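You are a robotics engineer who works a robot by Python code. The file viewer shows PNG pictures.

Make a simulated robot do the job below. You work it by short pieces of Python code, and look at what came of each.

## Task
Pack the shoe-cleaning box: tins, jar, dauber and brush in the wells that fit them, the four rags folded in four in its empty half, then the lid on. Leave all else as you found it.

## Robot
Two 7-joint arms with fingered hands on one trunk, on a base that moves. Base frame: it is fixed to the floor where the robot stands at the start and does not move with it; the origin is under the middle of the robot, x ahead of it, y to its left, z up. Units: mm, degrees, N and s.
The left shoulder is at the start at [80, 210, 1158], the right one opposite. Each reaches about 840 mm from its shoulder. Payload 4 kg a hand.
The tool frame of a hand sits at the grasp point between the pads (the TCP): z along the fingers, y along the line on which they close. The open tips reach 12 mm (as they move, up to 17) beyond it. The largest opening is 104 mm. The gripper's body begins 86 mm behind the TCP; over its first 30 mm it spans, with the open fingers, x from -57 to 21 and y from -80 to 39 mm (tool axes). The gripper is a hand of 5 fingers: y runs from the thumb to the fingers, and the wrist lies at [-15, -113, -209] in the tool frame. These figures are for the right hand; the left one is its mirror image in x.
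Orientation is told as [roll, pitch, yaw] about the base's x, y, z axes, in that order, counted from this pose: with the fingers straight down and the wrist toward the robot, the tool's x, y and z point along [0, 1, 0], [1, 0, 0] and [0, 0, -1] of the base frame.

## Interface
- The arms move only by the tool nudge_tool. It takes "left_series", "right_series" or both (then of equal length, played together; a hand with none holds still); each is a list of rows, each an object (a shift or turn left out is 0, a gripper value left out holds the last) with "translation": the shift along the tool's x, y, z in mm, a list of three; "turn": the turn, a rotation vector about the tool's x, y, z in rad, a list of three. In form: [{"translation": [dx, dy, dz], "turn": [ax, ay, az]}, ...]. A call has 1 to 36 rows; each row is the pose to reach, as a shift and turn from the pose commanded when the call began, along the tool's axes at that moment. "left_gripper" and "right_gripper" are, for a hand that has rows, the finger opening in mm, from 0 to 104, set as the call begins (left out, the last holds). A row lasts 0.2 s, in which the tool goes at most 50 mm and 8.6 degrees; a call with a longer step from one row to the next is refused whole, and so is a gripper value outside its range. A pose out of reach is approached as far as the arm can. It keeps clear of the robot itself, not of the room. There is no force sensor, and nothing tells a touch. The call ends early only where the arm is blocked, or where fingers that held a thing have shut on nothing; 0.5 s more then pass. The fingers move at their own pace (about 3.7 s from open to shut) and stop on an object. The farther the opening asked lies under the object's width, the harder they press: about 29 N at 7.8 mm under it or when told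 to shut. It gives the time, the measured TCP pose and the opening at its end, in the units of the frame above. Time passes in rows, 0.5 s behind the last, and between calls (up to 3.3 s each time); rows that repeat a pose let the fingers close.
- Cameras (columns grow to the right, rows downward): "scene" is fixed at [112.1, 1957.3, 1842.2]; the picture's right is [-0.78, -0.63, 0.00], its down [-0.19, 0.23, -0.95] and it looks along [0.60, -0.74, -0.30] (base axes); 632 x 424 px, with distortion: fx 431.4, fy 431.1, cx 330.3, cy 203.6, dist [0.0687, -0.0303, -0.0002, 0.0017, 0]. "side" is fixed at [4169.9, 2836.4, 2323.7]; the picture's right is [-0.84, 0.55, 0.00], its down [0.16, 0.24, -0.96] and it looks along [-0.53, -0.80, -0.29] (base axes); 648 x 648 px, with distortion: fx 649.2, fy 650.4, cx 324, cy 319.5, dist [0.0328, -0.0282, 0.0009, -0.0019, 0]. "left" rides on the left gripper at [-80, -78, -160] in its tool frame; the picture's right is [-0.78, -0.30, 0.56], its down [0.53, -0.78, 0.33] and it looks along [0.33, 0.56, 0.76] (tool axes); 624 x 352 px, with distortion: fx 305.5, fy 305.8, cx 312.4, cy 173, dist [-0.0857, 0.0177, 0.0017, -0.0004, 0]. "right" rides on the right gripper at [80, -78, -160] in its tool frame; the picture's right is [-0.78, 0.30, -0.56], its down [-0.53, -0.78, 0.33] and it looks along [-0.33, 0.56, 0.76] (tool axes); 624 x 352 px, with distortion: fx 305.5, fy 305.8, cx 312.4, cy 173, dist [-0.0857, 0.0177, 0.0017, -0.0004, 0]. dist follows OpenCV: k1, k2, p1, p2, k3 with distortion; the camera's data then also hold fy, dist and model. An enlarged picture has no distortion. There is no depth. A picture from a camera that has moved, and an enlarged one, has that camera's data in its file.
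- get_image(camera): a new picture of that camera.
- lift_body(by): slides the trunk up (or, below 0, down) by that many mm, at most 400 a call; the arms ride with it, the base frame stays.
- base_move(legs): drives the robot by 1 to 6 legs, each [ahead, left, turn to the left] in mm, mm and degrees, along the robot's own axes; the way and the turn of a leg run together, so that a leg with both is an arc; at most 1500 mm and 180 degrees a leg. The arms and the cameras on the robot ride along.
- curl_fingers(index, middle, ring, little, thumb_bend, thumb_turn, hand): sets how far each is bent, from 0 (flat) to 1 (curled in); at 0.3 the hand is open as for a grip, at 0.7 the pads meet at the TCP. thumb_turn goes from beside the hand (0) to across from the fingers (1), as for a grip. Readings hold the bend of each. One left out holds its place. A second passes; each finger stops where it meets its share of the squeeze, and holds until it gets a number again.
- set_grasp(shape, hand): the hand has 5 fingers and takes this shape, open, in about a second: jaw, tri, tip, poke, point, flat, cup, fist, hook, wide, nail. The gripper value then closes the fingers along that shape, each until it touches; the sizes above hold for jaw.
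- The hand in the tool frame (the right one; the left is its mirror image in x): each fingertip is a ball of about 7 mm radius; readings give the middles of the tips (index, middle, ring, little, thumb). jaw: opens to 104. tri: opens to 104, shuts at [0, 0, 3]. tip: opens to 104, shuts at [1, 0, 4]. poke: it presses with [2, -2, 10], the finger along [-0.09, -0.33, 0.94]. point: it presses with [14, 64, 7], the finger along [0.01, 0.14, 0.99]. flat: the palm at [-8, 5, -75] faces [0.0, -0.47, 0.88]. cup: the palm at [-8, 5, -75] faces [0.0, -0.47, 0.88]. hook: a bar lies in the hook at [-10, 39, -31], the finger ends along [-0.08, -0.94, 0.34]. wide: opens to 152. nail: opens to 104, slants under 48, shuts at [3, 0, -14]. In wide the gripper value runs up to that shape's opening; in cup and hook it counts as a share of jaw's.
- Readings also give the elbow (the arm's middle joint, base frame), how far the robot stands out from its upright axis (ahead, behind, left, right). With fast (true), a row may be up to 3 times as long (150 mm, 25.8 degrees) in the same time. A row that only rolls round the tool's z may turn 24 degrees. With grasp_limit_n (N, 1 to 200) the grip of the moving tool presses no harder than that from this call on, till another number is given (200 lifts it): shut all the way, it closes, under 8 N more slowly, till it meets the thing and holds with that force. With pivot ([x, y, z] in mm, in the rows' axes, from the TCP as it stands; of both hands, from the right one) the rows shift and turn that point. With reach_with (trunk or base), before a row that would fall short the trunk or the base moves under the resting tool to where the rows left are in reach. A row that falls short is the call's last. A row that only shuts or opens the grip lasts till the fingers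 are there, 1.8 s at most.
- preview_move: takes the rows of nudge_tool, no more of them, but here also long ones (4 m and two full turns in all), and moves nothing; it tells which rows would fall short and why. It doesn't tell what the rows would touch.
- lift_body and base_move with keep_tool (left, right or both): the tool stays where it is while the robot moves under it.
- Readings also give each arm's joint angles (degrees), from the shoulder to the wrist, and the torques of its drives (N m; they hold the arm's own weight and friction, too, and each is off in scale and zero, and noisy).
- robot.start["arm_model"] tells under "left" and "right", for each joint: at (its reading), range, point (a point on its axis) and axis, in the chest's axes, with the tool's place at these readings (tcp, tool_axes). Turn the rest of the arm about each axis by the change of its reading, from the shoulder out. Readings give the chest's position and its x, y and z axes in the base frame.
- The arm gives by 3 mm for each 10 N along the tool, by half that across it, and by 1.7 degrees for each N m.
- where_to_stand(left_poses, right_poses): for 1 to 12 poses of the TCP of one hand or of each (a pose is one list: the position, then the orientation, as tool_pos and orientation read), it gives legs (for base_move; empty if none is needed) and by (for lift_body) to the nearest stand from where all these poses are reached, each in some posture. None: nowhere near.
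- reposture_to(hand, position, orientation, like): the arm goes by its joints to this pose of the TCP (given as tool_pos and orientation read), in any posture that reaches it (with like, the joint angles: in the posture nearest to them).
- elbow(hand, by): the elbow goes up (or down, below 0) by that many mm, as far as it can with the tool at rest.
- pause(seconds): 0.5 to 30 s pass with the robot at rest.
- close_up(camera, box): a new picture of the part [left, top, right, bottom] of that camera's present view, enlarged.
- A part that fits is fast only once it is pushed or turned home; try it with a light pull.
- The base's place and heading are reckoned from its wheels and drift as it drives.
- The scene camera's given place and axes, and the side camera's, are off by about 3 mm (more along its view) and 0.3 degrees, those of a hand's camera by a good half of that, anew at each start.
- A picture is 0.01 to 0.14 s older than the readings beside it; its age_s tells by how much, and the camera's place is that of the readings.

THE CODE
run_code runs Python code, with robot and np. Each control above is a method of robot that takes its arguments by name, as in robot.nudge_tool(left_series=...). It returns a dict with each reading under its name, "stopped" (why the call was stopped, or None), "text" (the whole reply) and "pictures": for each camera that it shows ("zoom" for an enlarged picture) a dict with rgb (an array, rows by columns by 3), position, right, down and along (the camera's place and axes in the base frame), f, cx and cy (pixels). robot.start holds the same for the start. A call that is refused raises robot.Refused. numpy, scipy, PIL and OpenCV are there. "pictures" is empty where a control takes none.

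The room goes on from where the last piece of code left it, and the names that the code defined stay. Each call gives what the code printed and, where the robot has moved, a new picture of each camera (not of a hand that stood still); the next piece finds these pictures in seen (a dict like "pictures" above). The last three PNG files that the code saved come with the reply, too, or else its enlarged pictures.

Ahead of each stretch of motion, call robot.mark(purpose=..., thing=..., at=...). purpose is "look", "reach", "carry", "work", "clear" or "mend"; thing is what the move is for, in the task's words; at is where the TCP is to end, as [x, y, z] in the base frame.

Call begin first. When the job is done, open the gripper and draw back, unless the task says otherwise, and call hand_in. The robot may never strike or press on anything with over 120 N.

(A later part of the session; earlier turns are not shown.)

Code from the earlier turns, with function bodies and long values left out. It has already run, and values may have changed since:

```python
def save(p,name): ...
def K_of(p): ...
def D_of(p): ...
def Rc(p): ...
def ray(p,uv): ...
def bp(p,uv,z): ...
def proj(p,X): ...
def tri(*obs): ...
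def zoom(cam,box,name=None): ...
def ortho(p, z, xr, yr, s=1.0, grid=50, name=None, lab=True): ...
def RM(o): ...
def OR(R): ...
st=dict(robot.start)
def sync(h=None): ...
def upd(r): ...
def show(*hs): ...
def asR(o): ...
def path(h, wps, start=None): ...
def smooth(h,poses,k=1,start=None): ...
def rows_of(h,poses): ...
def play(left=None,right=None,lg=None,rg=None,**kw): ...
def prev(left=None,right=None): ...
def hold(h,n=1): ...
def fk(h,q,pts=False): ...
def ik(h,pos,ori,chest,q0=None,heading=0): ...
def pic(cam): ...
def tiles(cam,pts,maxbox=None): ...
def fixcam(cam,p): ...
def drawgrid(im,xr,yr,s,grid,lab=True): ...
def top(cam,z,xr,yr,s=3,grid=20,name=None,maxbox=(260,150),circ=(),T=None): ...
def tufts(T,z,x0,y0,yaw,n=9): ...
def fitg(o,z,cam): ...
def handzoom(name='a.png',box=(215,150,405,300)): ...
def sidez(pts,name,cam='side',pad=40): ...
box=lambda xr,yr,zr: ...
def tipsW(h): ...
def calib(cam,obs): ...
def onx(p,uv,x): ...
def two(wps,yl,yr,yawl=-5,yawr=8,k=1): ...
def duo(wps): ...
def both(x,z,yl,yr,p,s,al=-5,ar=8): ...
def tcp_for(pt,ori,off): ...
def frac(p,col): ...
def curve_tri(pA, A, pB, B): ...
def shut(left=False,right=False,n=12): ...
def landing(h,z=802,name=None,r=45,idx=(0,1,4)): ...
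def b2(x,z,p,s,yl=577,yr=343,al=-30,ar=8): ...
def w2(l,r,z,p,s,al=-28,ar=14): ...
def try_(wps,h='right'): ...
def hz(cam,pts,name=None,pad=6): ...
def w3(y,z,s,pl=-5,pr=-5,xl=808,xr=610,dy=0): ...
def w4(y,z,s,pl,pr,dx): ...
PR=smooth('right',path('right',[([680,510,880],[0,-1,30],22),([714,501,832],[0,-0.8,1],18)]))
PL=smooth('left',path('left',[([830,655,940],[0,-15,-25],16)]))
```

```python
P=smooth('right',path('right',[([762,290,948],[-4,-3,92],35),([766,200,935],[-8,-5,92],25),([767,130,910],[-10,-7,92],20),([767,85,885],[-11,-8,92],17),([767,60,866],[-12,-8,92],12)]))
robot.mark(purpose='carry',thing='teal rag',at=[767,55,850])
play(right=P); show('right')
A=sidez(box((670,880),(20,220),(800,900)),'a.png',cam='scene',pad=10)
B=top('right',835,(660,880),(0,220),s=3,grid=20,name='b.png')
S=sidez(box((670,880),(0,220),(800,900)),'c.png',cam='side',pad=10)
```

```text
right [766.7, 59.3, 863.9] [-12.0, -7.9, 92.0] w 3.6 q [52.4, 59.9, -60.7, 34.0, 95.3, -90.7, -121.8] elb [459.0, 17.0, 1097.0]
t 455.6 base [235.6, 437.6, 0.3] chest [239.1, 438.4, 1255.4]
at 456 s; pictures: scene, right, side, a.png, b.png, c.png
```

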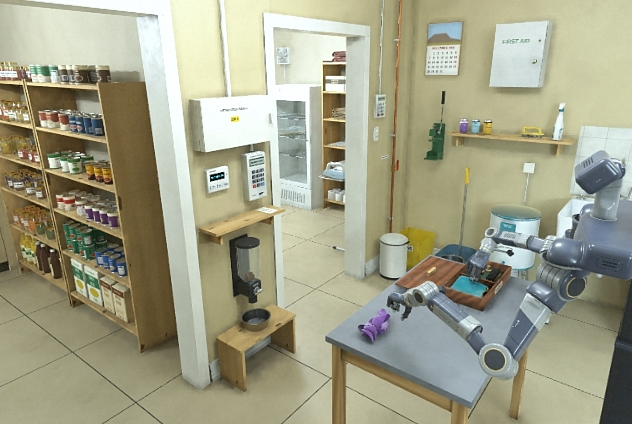

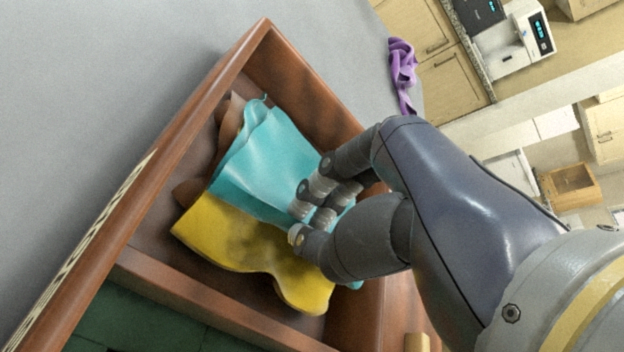

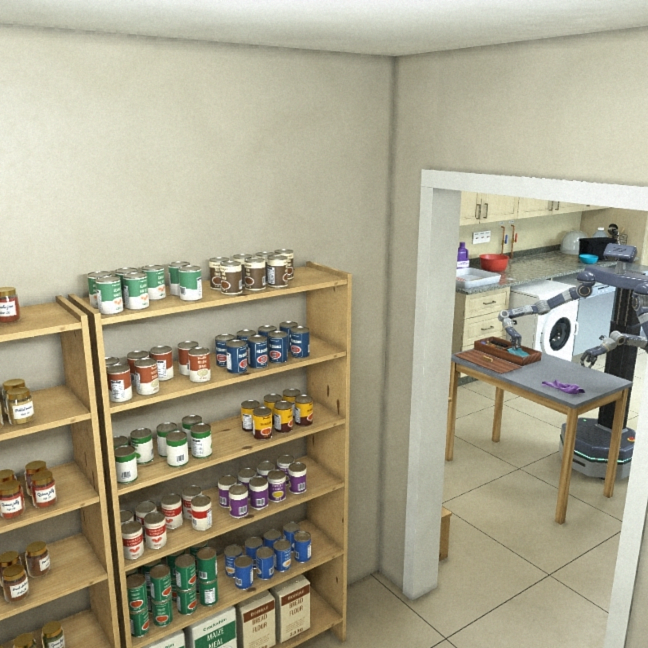

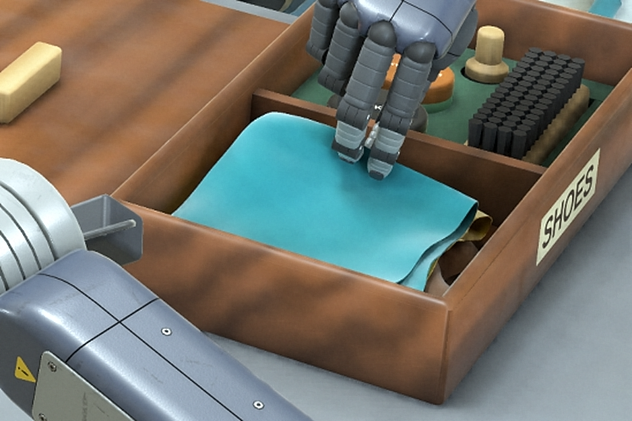

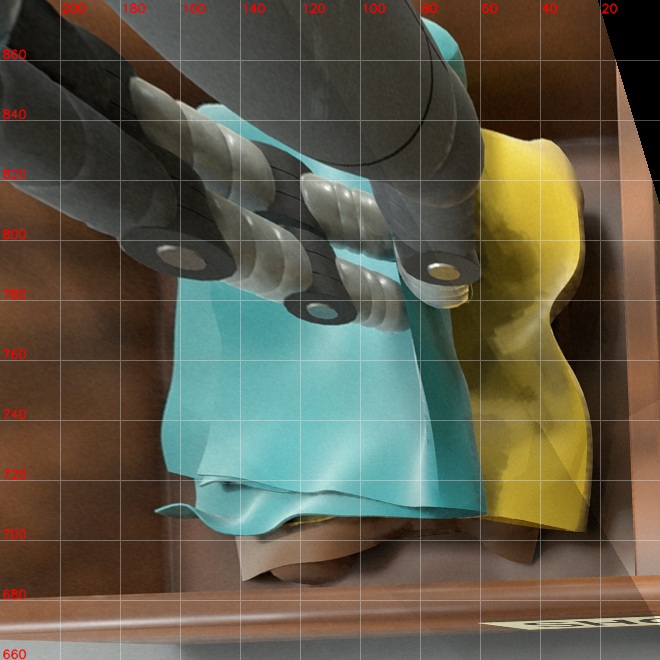

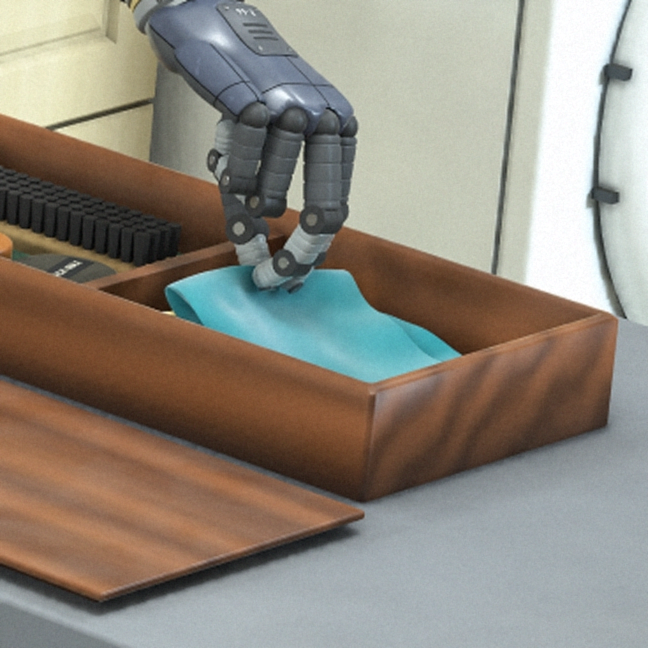

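```python
play(right=path('right',[([765,58,846],[-12,-7,92],9)])); show('right')
robot.mark(purpose='clear',thing='teal rag',at=[765,85,925])
play(right=hold('right',1),rg=24); show('right')
play(right=smooth('right',path('right',[([765,57,882],None,14),([765,85,930],[-10,-5,70],22)]))); show('right')
A=sidez(box((670,880),(0,220),(800,880)),'a.png',cam='scene',pad=10)
B=top('right',835,(660,880),(0,220),s=3,grid=20,name='b.png')
S=sidez(box((670,880),(0,220),(800,880)),'c.png',cam='side',pad=10)
```

```text
right [765.5, 57.2, 844.1] [-12.1, -6.9, 92.0] w 3.6 q [51.4, 58.9, -60.7, 31.4, 94.3, -89.0, -124.4] elb [461.0, 22.0, 1092.0]
t 456.5 base [235.6, 437.6, 0.3] chest [239.2, 438.4, 1255.4]
right [765.3, 57.0, 844.2] [-12.1, -6.9, 92.0] w 25.3 q [51.5, 58.9, -60.7, 31.5, 94.2, -89.0, -124.4] elb [461.0, 22.0, 1092.0]
t 457.8 base [235.6, 437.6, 0.3] chest [239.1, 438.5, 1255.4]
right [764.2, 84.2, 928.5] [-10.0, -5.1, 69.9] w 25.3 q [65.8, 55.9, -64.2, 67.0, 88.5, -79.5, -83.5] elb [401.0, -0.0, 1080.0]
t 459.4 base [235.6, 437.6, 0.3] chest [238.4, 438.8, 1255.7]
at 459 s; pictures: scene, right, side, a.png, b.png, c.png
```

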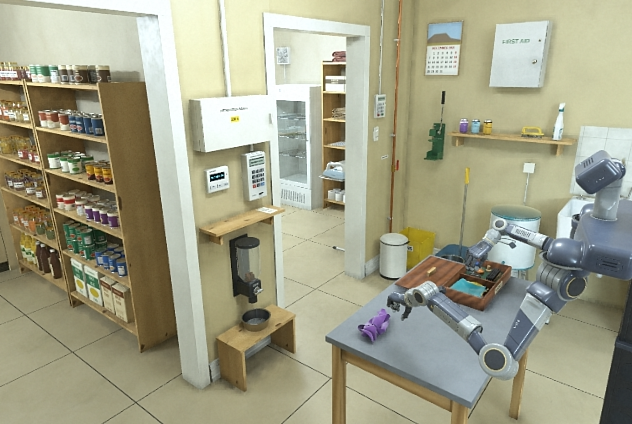

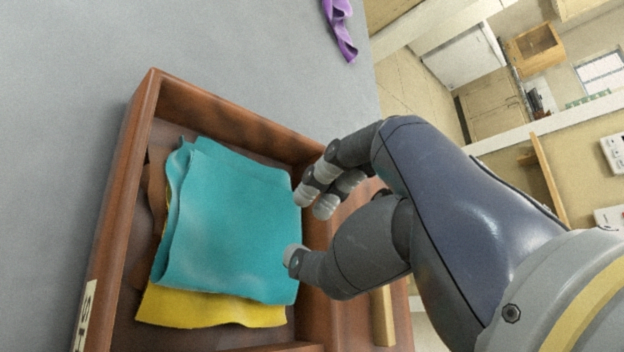

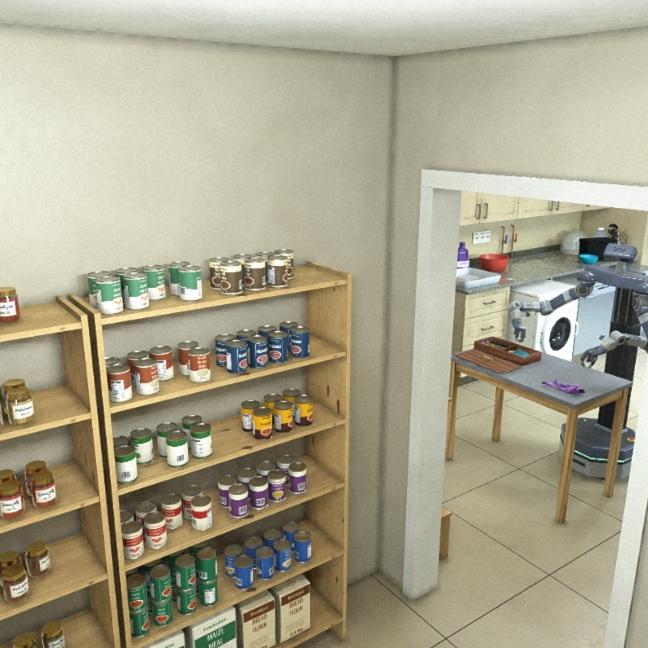

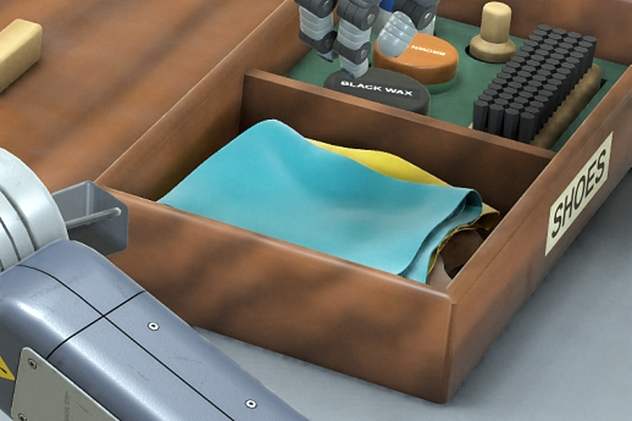

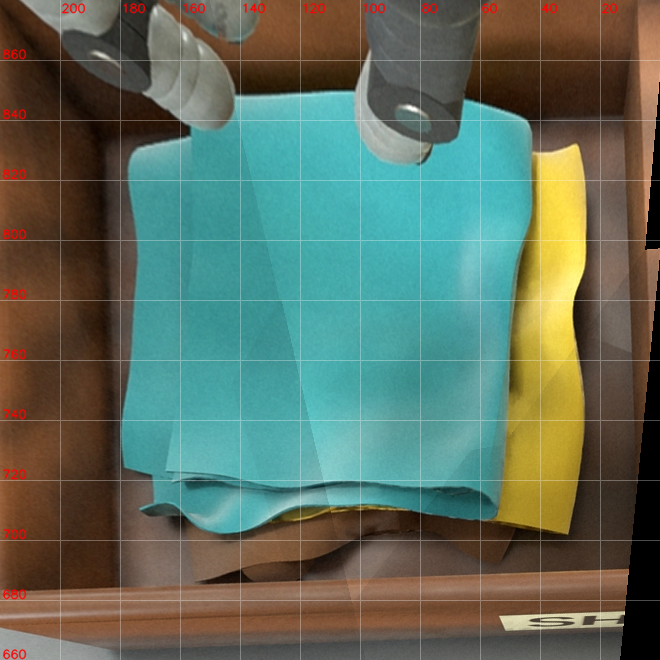

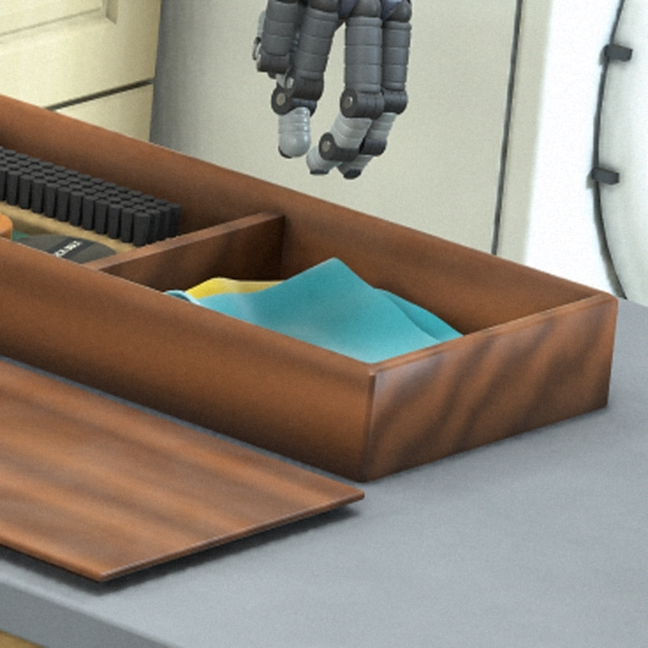

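```python
PB=box((895,1040),(470,735),(800,860))
A=sidez(PB,'a.png',cam='scene',pad=10)
B=sidez(box((905,1030),(480,725),(800,850)),'b.png',cam='side',pad=5)
L1=zoom('left',(265,90,435,290),'c.png')
```

```text
at 459 s; pictures: a.png, b.png, c.png
```

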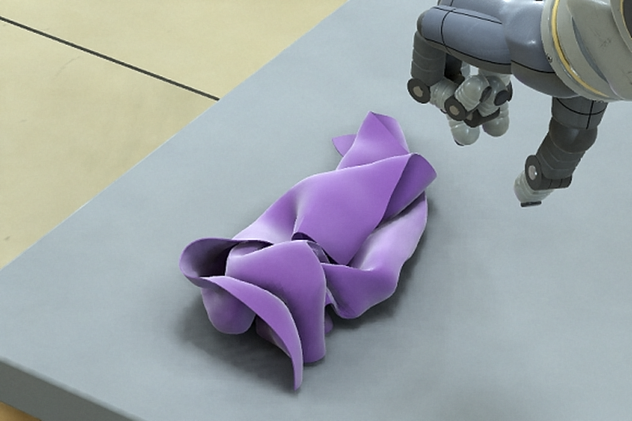

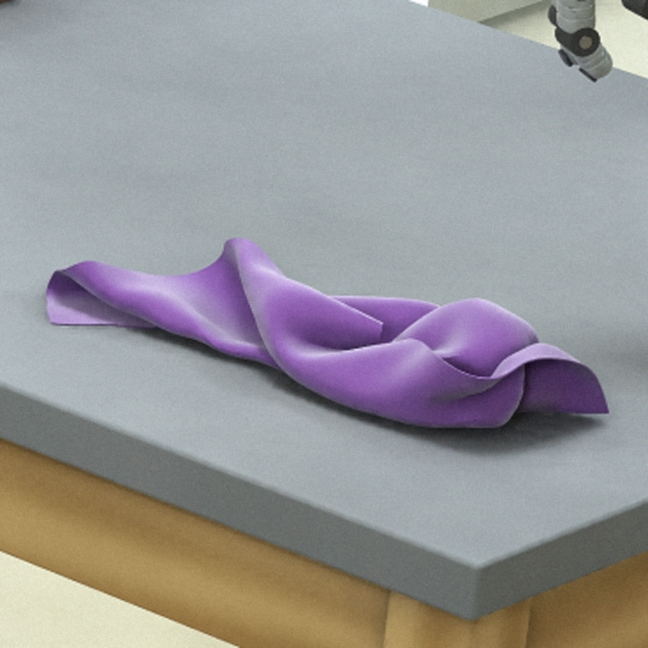

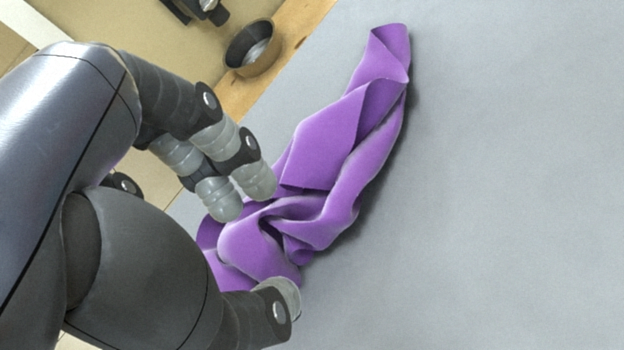

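```python
print('P1',tri((A,(299,389)),(B,(608,413))))
print('P2',tri((A,(346,266)),(B,(383,321))),tri((A,(346,266)),(B,(383,321)),(L1,(329,191))))
print('P3',tri((A,(332,138)),(B,(50,322))))
print(curve_tri(A,[(302,360),(298,330),(286,305),(262,289),(235,278),(205,277),(184,268),(187,246),(212,238),(250,240)],B,[(608,413),(603,392),(592,372),(570,355),(540,344),(520,350),(500,367),(490,378),(465,372),(440,358),(415,340),(390,342),(350,351)]).round(1))
print(curve_tri(A,[(294,385),(292,362),(283,340),(268,322),(255,312)],B,[(608,413),(570,413),(545,411),(522,411)]).round(1))
A2=sidez(box((900,1000),(680,745),(800,850)),'a.png',cam='scene',pad=5)
B2=sidez(box((900,1000),(680,745),(800,850)),'b.png',cam='side',pad=5)
```

```text
P1 (array([907.6, 715.9, 803.5]), [1.8, 1.8])
P2 (array([940.3, 620.6, 818.2]), [7.0, 7.0]) (array([939.6, 618.3, 817. ]), [7.7, 6.8, 2.2])
P3 (array([1027.6,  502.6,  800.9]), [3.2, 3.2])
[[909.7 711.9 815.3   0.1]
 [916.4 705.9 826.8   0.1]
 [927.  701.5 834.5   0.1]
 [952.8 684.8 824.3   0. ]
 [964.4 692.7 830.    0. ]
 [960.1 726.2 849.7   0. ]
 [969.3 731.8 853.9   0.1]
 [992.8 695.9 838.8   0.1]
 [987.6 680.7 838.2   0.1]
 [974.5 664.7 834.2   0.1]]
[[910.  717.1 805.    2.8]
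 [921.4 702.8 804.1   0.1]
 [935.7 689.8 803.8   0.1]
 [943.9 693.4 809.8   5.7]
 [950.1 696.9 813.6   7.9]]
at 459 s; pictures: a.png, b.png
```

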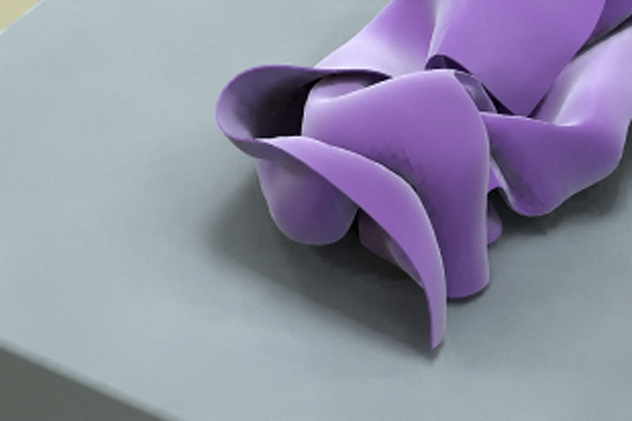

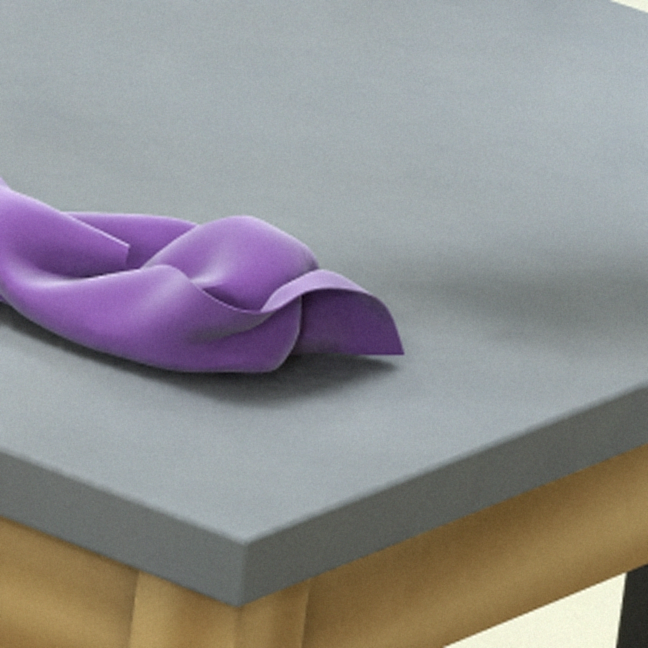

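```python
print('fold behind',bp(A2,(470,297),801).round(1),bp(A2,(450,298),801).round(1),bp(A2,(489,280),804).round(1),'far fold',bp(A2,(320,243),803).round(1))
P=try_([([865,715,905],[-12,-8,15],26),([888,734,848],[-22,-4,42],20)],'left')
ch=np.array(st['chest position']); print(ik('left',[914,709,817],[-22,-4,42],ch))
```

```text
fold behind [914.1 691.7 801. ] [918.1 695.5 801. ] [912.1 685.5 804. ] far fold [958.5 699.5 803. ]
9 every row is in reach
left fingertips at the last pose, as now bent (base frame): [[910.0, 741.0, 849.0], [901.0, 754.0, 842.0], [851.0, 760.0, 890.0], [842.0, 769.0, 891.0], [872.0, 718.0, 844.0]]
(array([ 30.,  39., -49.,  55.,   1., -44.,  70.]), 0.0, array([ 463.,  748., 1014.]))
at 459 s; pictures: scene, side
```

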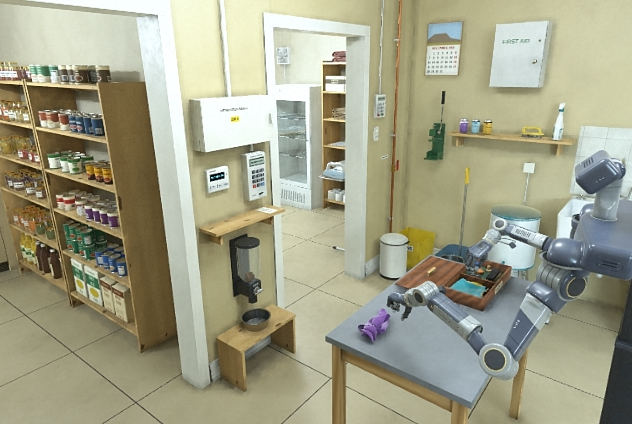

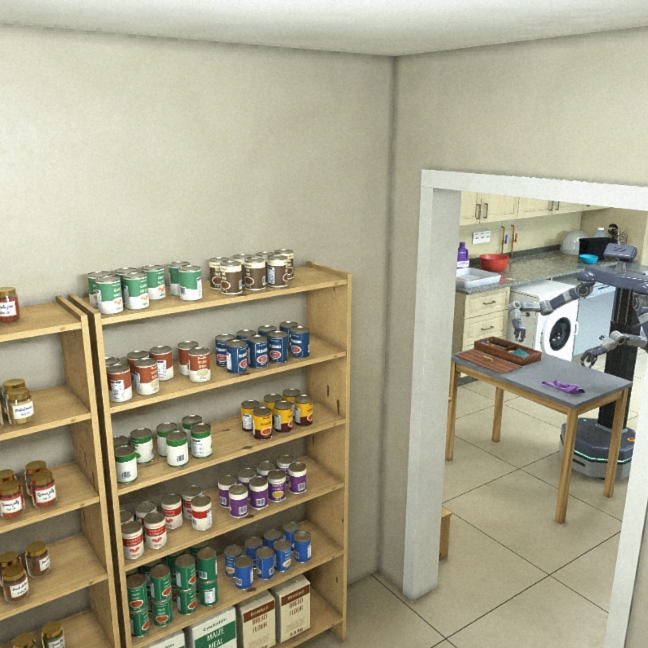

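```python
robot.mark(purpose='reach',thing='purple rag',at=[914,709,817])
play(left=P,lg=24); show('left'); print(st['left_fingertips'])
Lz=hz('left',box((890,960),(670,740),(800,845)),'a.png')
im=top('left',802,(870,970),(660,760),s=5,grid=10,name='b.png')
B2=sidez(box((870,980),(680,760),(800,880)),'c.png',cam='side',pad=5)
```

```text
left [888.7, 734.3, 848.0] [-22.0, -4.0, 42.3] w 23.2 q [36.5, 34.5, -47.0, 67.1, 3.0, -50.6, 62.2] elb [434.0, 756.0, 1000.0]
t 462.5 base [235.6, 437.6, 0.3] chest [239.0, 438.4, 1255.0]
[[-7.9, 19.2, 3.7], [8.9, 18.7, 3.9], [24.7, -7.3, -54.6], [37.7, -7.2, -61.9], [0.2, -19.9, 2.6]]
at 463 s; pictures: scene, left, side, a.png, b.png, c.png
```

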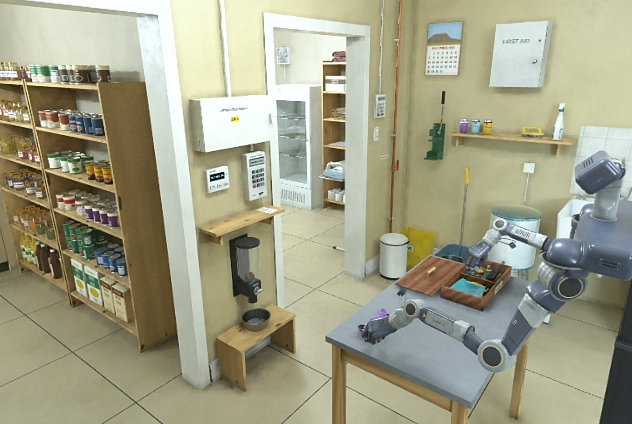

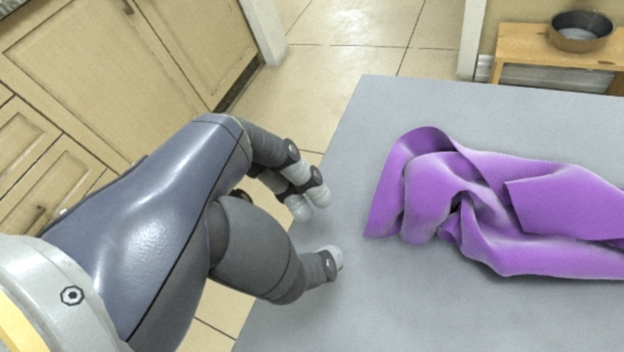

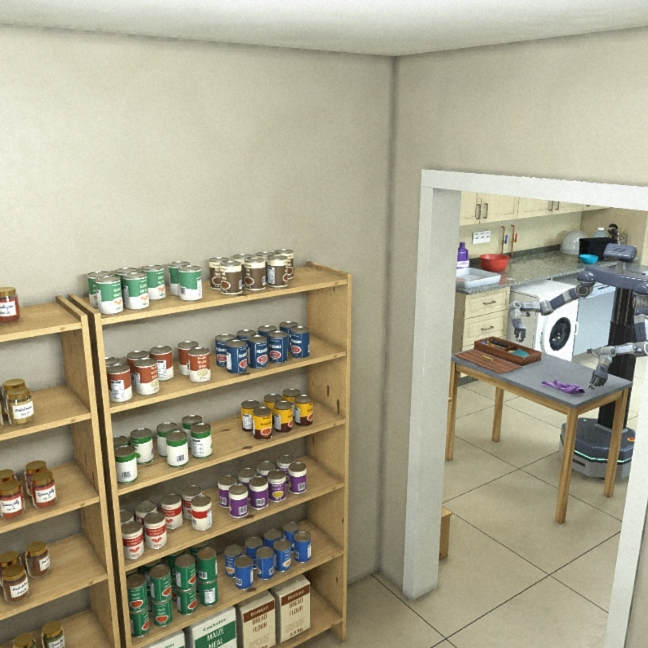

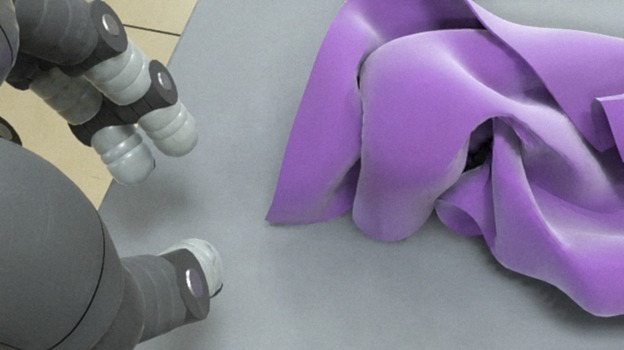

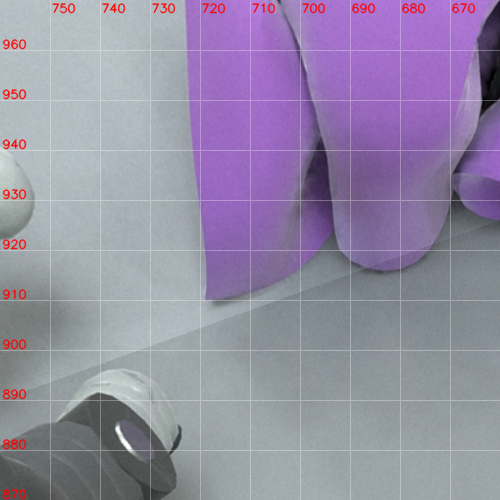

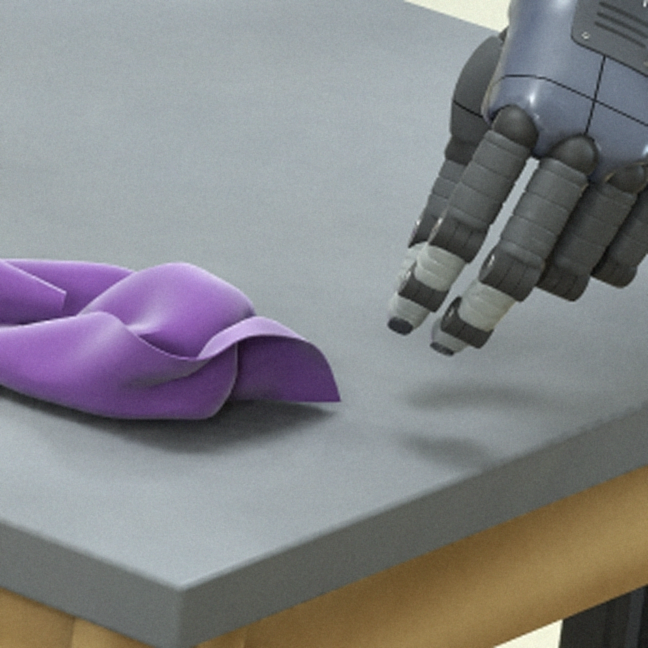

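```python
print(tri((Lz,(265,219)),(B2,(341,402))))
print(curve_tri(Lz,[(272,200),(279,170),(287,140),(302,95),(325,40)],B2,[(341,402),(336,380),(327,356),(310,339),(285,326),(255,317),(232,324),(212,343),(198,357)]).round(1))
print(curve_tri(Lz,[(290,224),(320,222),(345,212)],B2,[(341,402),(300,402),(260,401),(232,400)]).round(1))
```

```text
(array([909.4, 717.4, 805.9]), [0.6, 0.6])
[[912.7 715.7 814.9   0. ]
 [918.6 714.3 825.9   0.1]
 [926.3 713.7 832.4   0. ]
 [938.7 712.6 840.1   0.1]
 [955.4 710.2 847.6   0. ]]
[[911.  710.  803.8   0.2]
 [915.5 701.5 801.9   0.1]
 [921.8 695.1 801.4   0. ]]
at 463 s; pictures: none, as the robot has not moved
```

```python
P=smooth('left',path('left',[([905,731,824],[-22,0,30],14),([917.5,707,817.5],[-22,0,30],9)]))
play(left=P); show('left')
a=zoom('left',(250,150,440,300))
B2=sidez(box((870,980),(680,760),(800,880)),'c.png',cam='side',pad=5)
save(a,'a.png')
```

```text
left [918.5, 707.2, 817.7] [-21.8, -0.1, 30.2] w 23.2 q [31.4, 43.0, -49.5, 50.6, 22.7, -41.3, 46.7] elb [473.0, 765.0, 1027.0]
t 464.3 base [235.6, 437.6, 0.3] chest [239.4, 438.2, 1255.2]
at 464 s; pictures: scene, left, side, c.png, a.png
```

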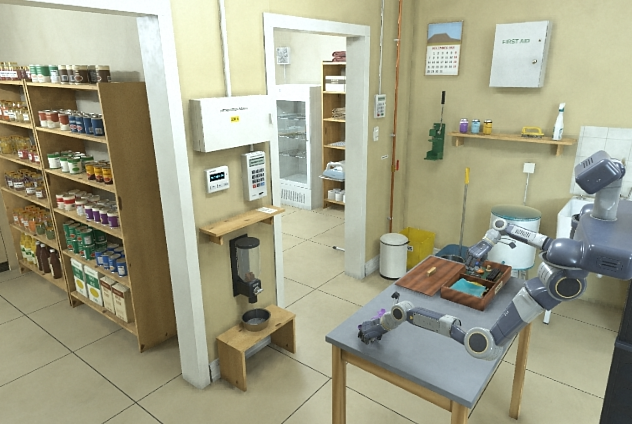

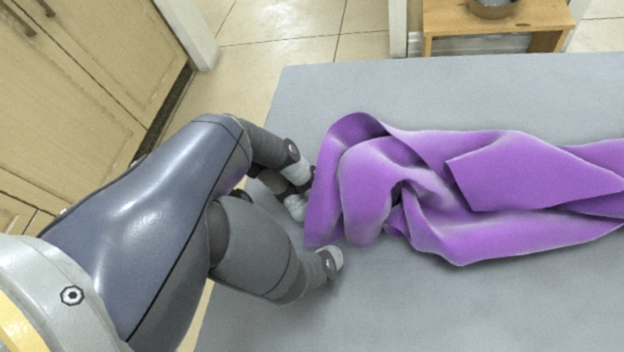

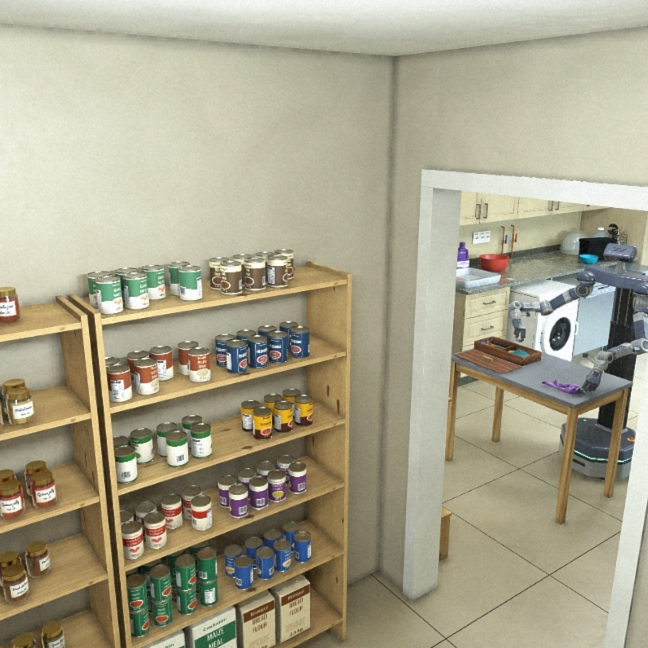

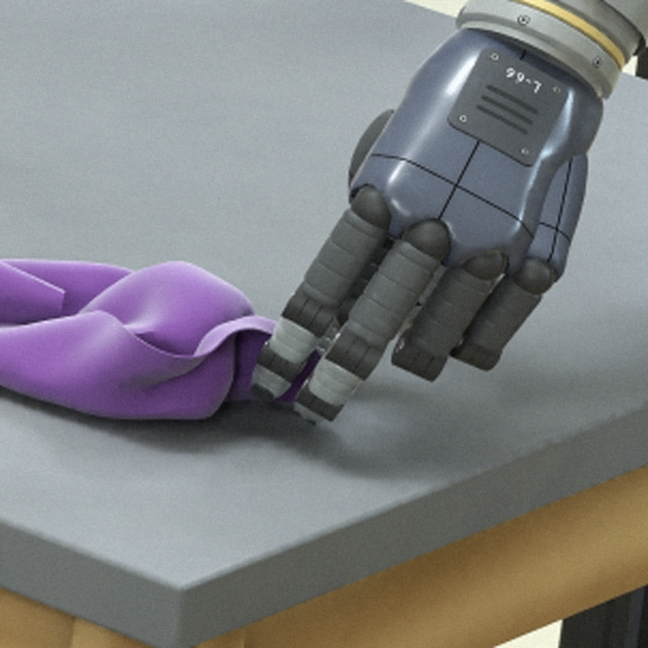

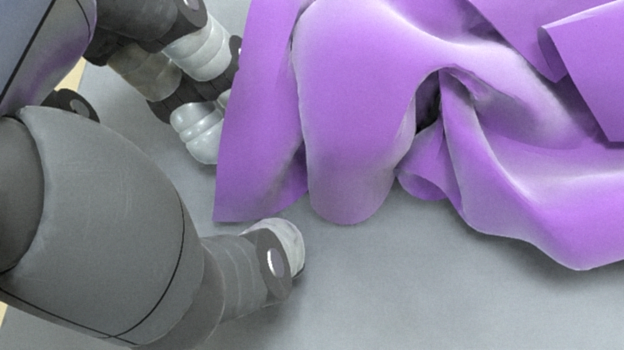

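```python
shut(left=True,n=12); print(st['left_fingertips'])
a=zoom('left',(250,150,440,300))
robot.mark(purpose='work',thing='purple rag',at=[770,560,1175])
play(left=path('left',[([915,703,870],[-15,-4,25],16)])); show('left'); print(st['left_fingertips'])
b=zoom('left',(250,150,440,300))
B2=sidez(box((870,1000),(660,760),(800,900)),'c.png',cam='side',pad=5)
save(np.vstack([a['rgb'],b['rgb']]),'a.png')
```

```text
[[-8.9, 4.6, 4.6], [9.6, 0.0, 3.6], [25.2, -6.9, -60.4], [36.4, -9.1, -66.9], [0.1, -4.6, 4.2]]
left [915.8, 703.2, 869.7] [-15.0, -3.9, 25.3] w 0.0 q [32.8, 44.7, -51.1, 60.7, 17.9, -51.1, 44.8] elb [476.0, 773.0, 1033.0]
t 467.9 base [235.6, 437.6, 0.3] chest [239.3, 438.4, 1255.2]
[[-8.6, 5.8, 5.6], [9.6, 0.0, 3.6], [24.4, -4.1, -64.7], [37.0, -6.0, -70.3], [0.8, -2.5, 4.4]]
at 468 s; pictures: scene, left, side, c.png, a.png
```

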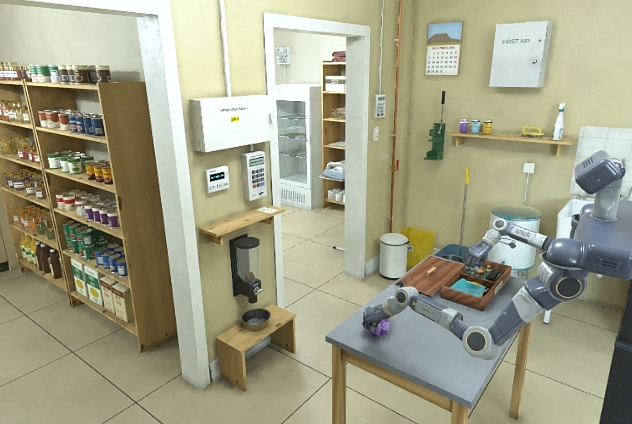

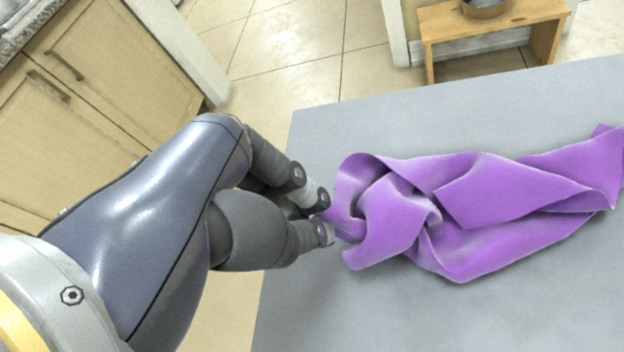

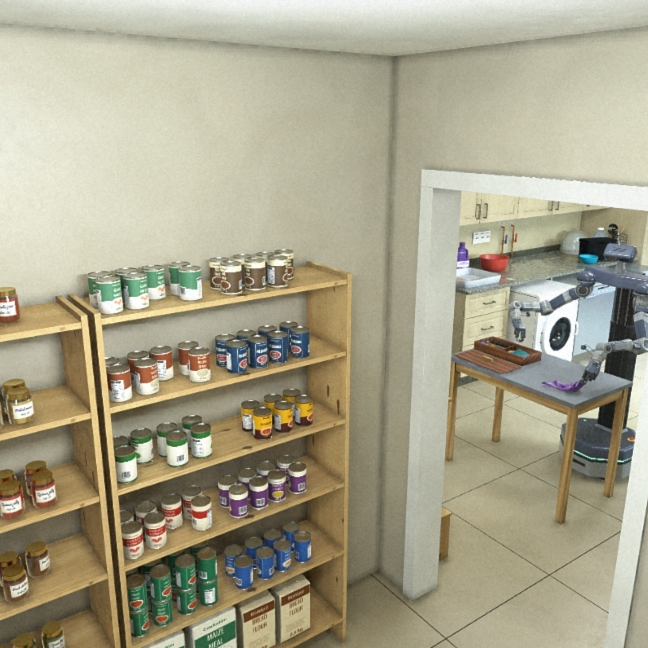

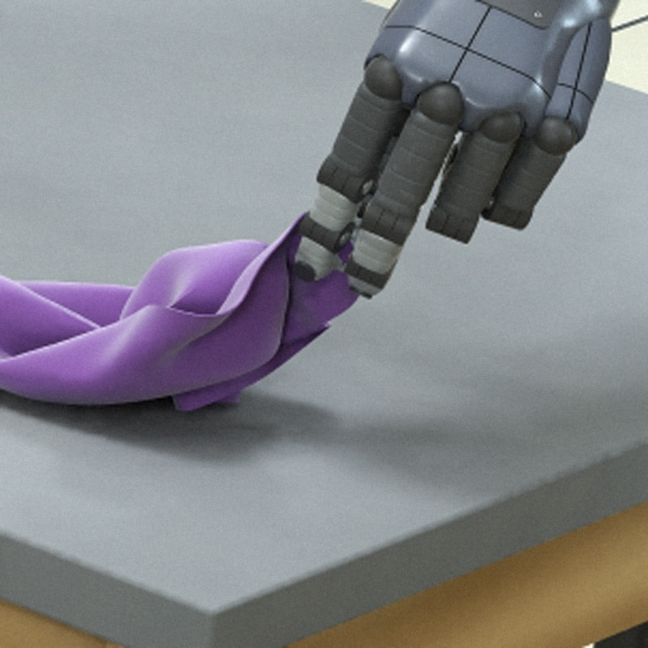

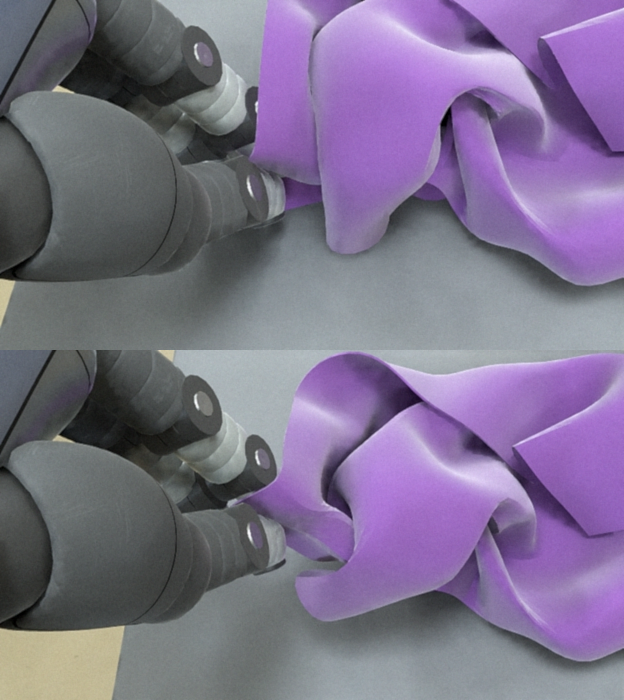

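```python
P=smooth('left',path('left',[([915,670,980],[-8,-12,15],28),([880,610,1100],[0,-22,0],30),([790,550,1185],[0,-32,-12],24)]))
r=robot.preview_move(left_series=rows_of('left',P)); print(r['text'][:80])
if r['text'].startswith('every row'):
    play(left=P,grasp_limit_n=9); show('left'); print(st['left_fingertips'])
```

```text
every row is in reach
left fingertips at the last pose, as now bent (base frame)
left [790.8, 549.8, 1185.4] [-0.1, -32.1, -11.9] w 0.0 q [35.0, 59.1, -53.1, 116.9, 23.5, -80.1, 35.3] elb [511.0, 807.0, 1091.0]
t 475.2 base [235.6, 437.6, 0.3] chest [238.9, 438.0, 1255.5]
[[-10.1, 4.7, 5.1], [9.6, 0.0, 3.6], [24.4, -4.1, -64.7], [37.0, -6.0, -70.3], [-1.2, -2.8, 4.6]]
at 475 s; pictures: scene, left, side
```

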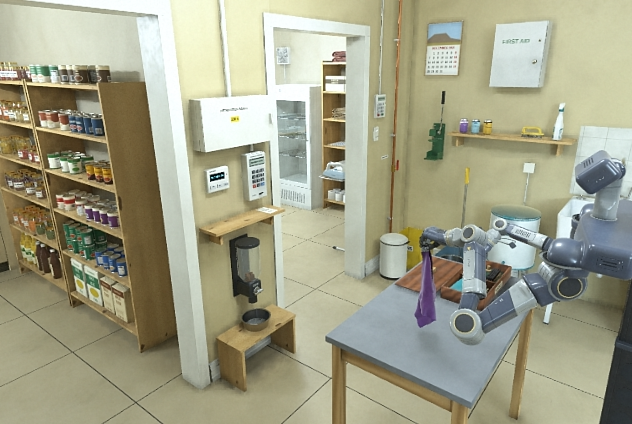

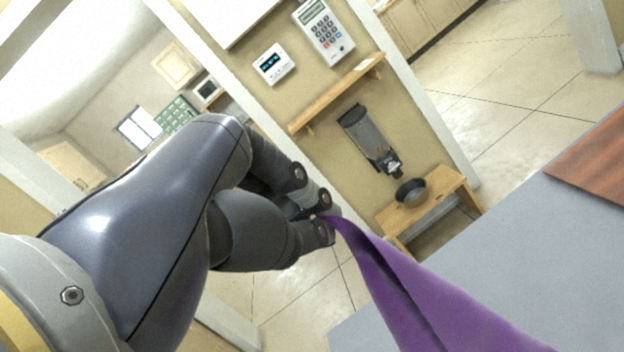

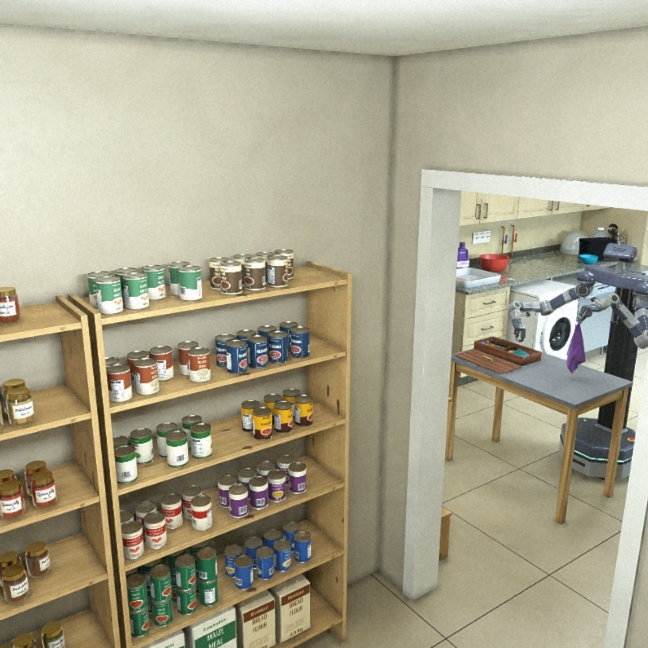

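```python
A=sidez(box((720,870),(480,620),(800,1200)),'a.png',cam='scene',pad=10)
B=sidez(box((720,870),(480,620),(800,1200)),'b.png',cam='side',pad=10)
Lp=pic('left'); Rp=pic('right'); save(np.vstack([Lp['rgb'],Rp['rgb']]),'c.png')
```

```text
at 478 s; pictures: a.png, b.png, c.png
```

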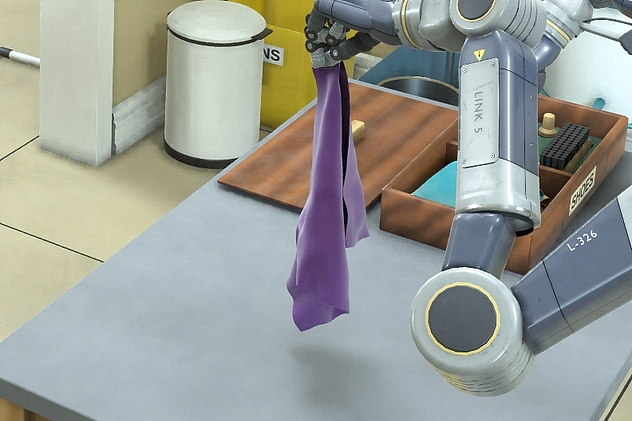

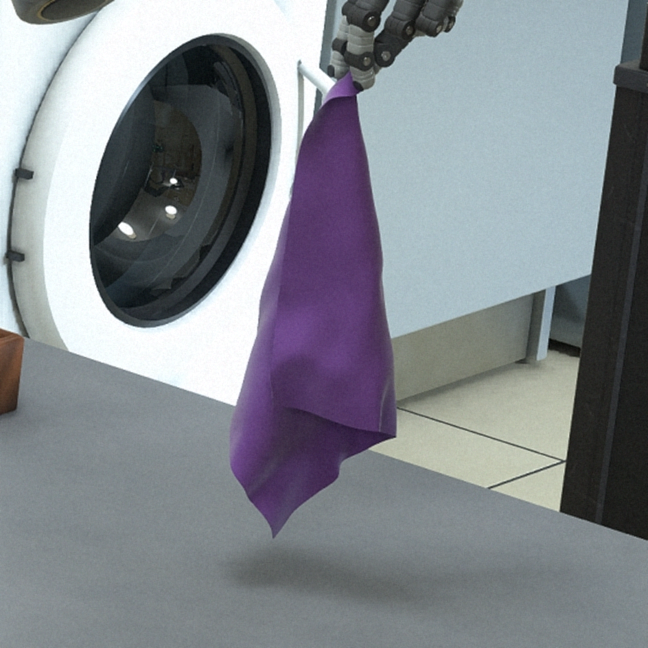

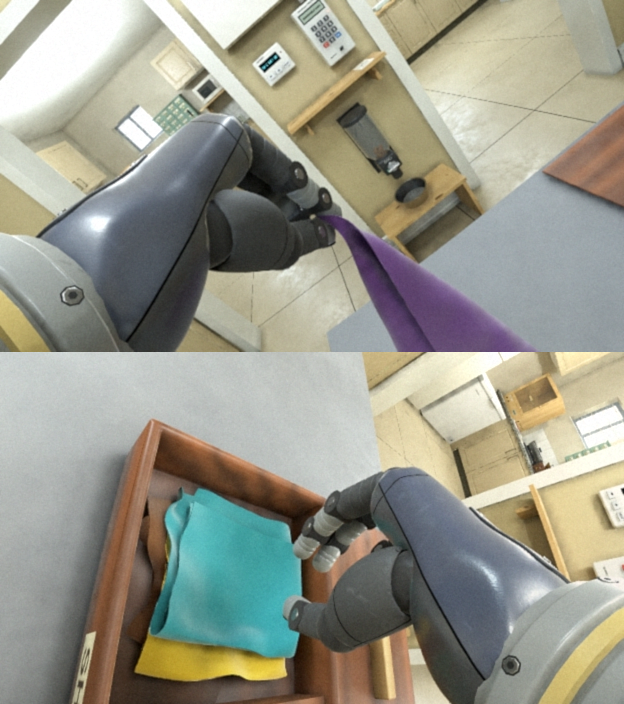

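```python
for x in (790,800,810,820,830,840):
    p=onx(B,(272,408),x); print(p, round(float(np.linalg.norm(p-np.array([790,550,1182])))), proj(A,p[None]).round())
print('fold+y',tri((B,(396,437)),(A,(349,312))),'low',tri((B,(274,538)),(A,(301,332))),'fold-y',tri((B,(230,460)),(A,(368,236))))
P=try_([([775,220,945],[15,-3,45],34),([800,350,970],[55,0,15],30),([815,440,978],[74,0,0],20)])
```

```text
[790.  512.9 924.6] 260 [[330. 256.]]
[800.  519.8 928.8] 255 [[319. 252.]]
[810.  526.6 932.9] 251 [[309. 249.]]
[820.  533.5 937.1] 247 [[298. 245.]]
[830.  540.4 941.2] 244 [[288. 241.]]
[840.  547.3 945.3] 242 [[277. 238.]]
fold+y (array([732.6, 576.8, 908.8]), [1.7, 1.7]) low (array([805.9, 538.8, 834.5]), [2.2, 2.2]) fold-y (array([777.6, 458.7, 896.9]), [31.2, 31.2])
17 every row is in reach
right fingertips at the last pose, as now bent (base frame): [[834.0, 445.0, 984.0], [834.0, 441.0, 967.0], [808.0, 378.0, 968.0], [807.0, 369.0, 958.0], [795.0, 442.0, 976.0]]
at 478 s; pictures: scene, side
```

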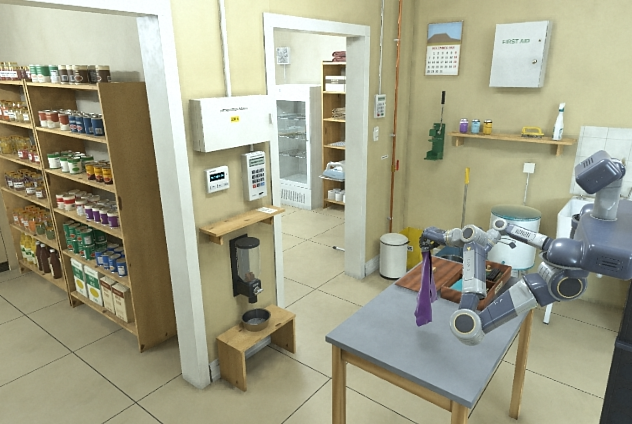

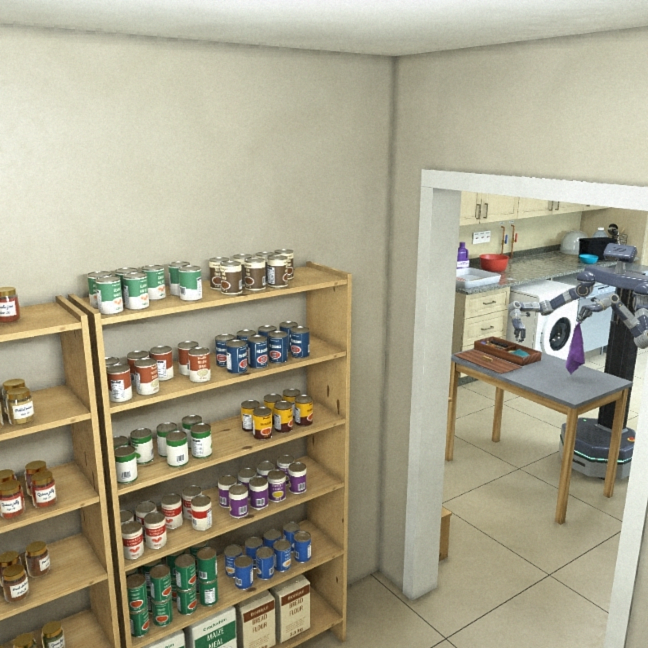

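```python
print('fold-y',tri((B,(230,460)),(A,(287,287))))
PR=smooth('right',path('right',[([775,210,945],[15,-3,45],32),([790,330,965],[55,0,15],28),([795,400,972],[74,0,0],20)]))
PL=path('left',[([785,560,1185],[0,-32,-66],10,11)])
PL=PL+[PL[-1]]*(len(PR)-len(PL))
r=robot.preview_move(left_series=rows_of('left',PL),right_series=rows_of('right',PR)); print(r['text'][:80])
robot.mark(purpose='reach',thing='purple rag',at=[790,500,955])
if r['text'].startswith('every row'):
    play(left=PL,right=PR,rg=28); show(); print(st['left_fingertips'])
```

```text
fold-y (array([833.9, 520.8, 884.6]), [11.9, 11.9])
every row is in reach
left fingertips at the last pose, as now bent (base frame)
left [785.9, 560.7, 1184.9] [0.1, -32.1, -65.7] w 0.0 q [41.9, 62.8, -41.7, 85.8, 96.5, -75.4, -37.7] elb [499.0, 834.0, 1105.0]
right [794.5, 399.7, 970.6] [74.1, -0.1, 0.1] w 28.7 q [47.5, 26.1, -60.2, 79.4, 90.7, -43.1, 8.3] elb [387.0, 127.0, 981.0]
t 482.3 base [235.6, 437.6, 0.3] chest [239.0, 439.4, 1255.0]
[[-8.8, 4.0, 5.1], [9.6, 0.6, 4.4], [24.4, -4.1, -64.7], [37.0, -6.0, -70.3], [0.1, -4.1, 5.2]]
at 482 s; pictures: scene, right, left, side
```

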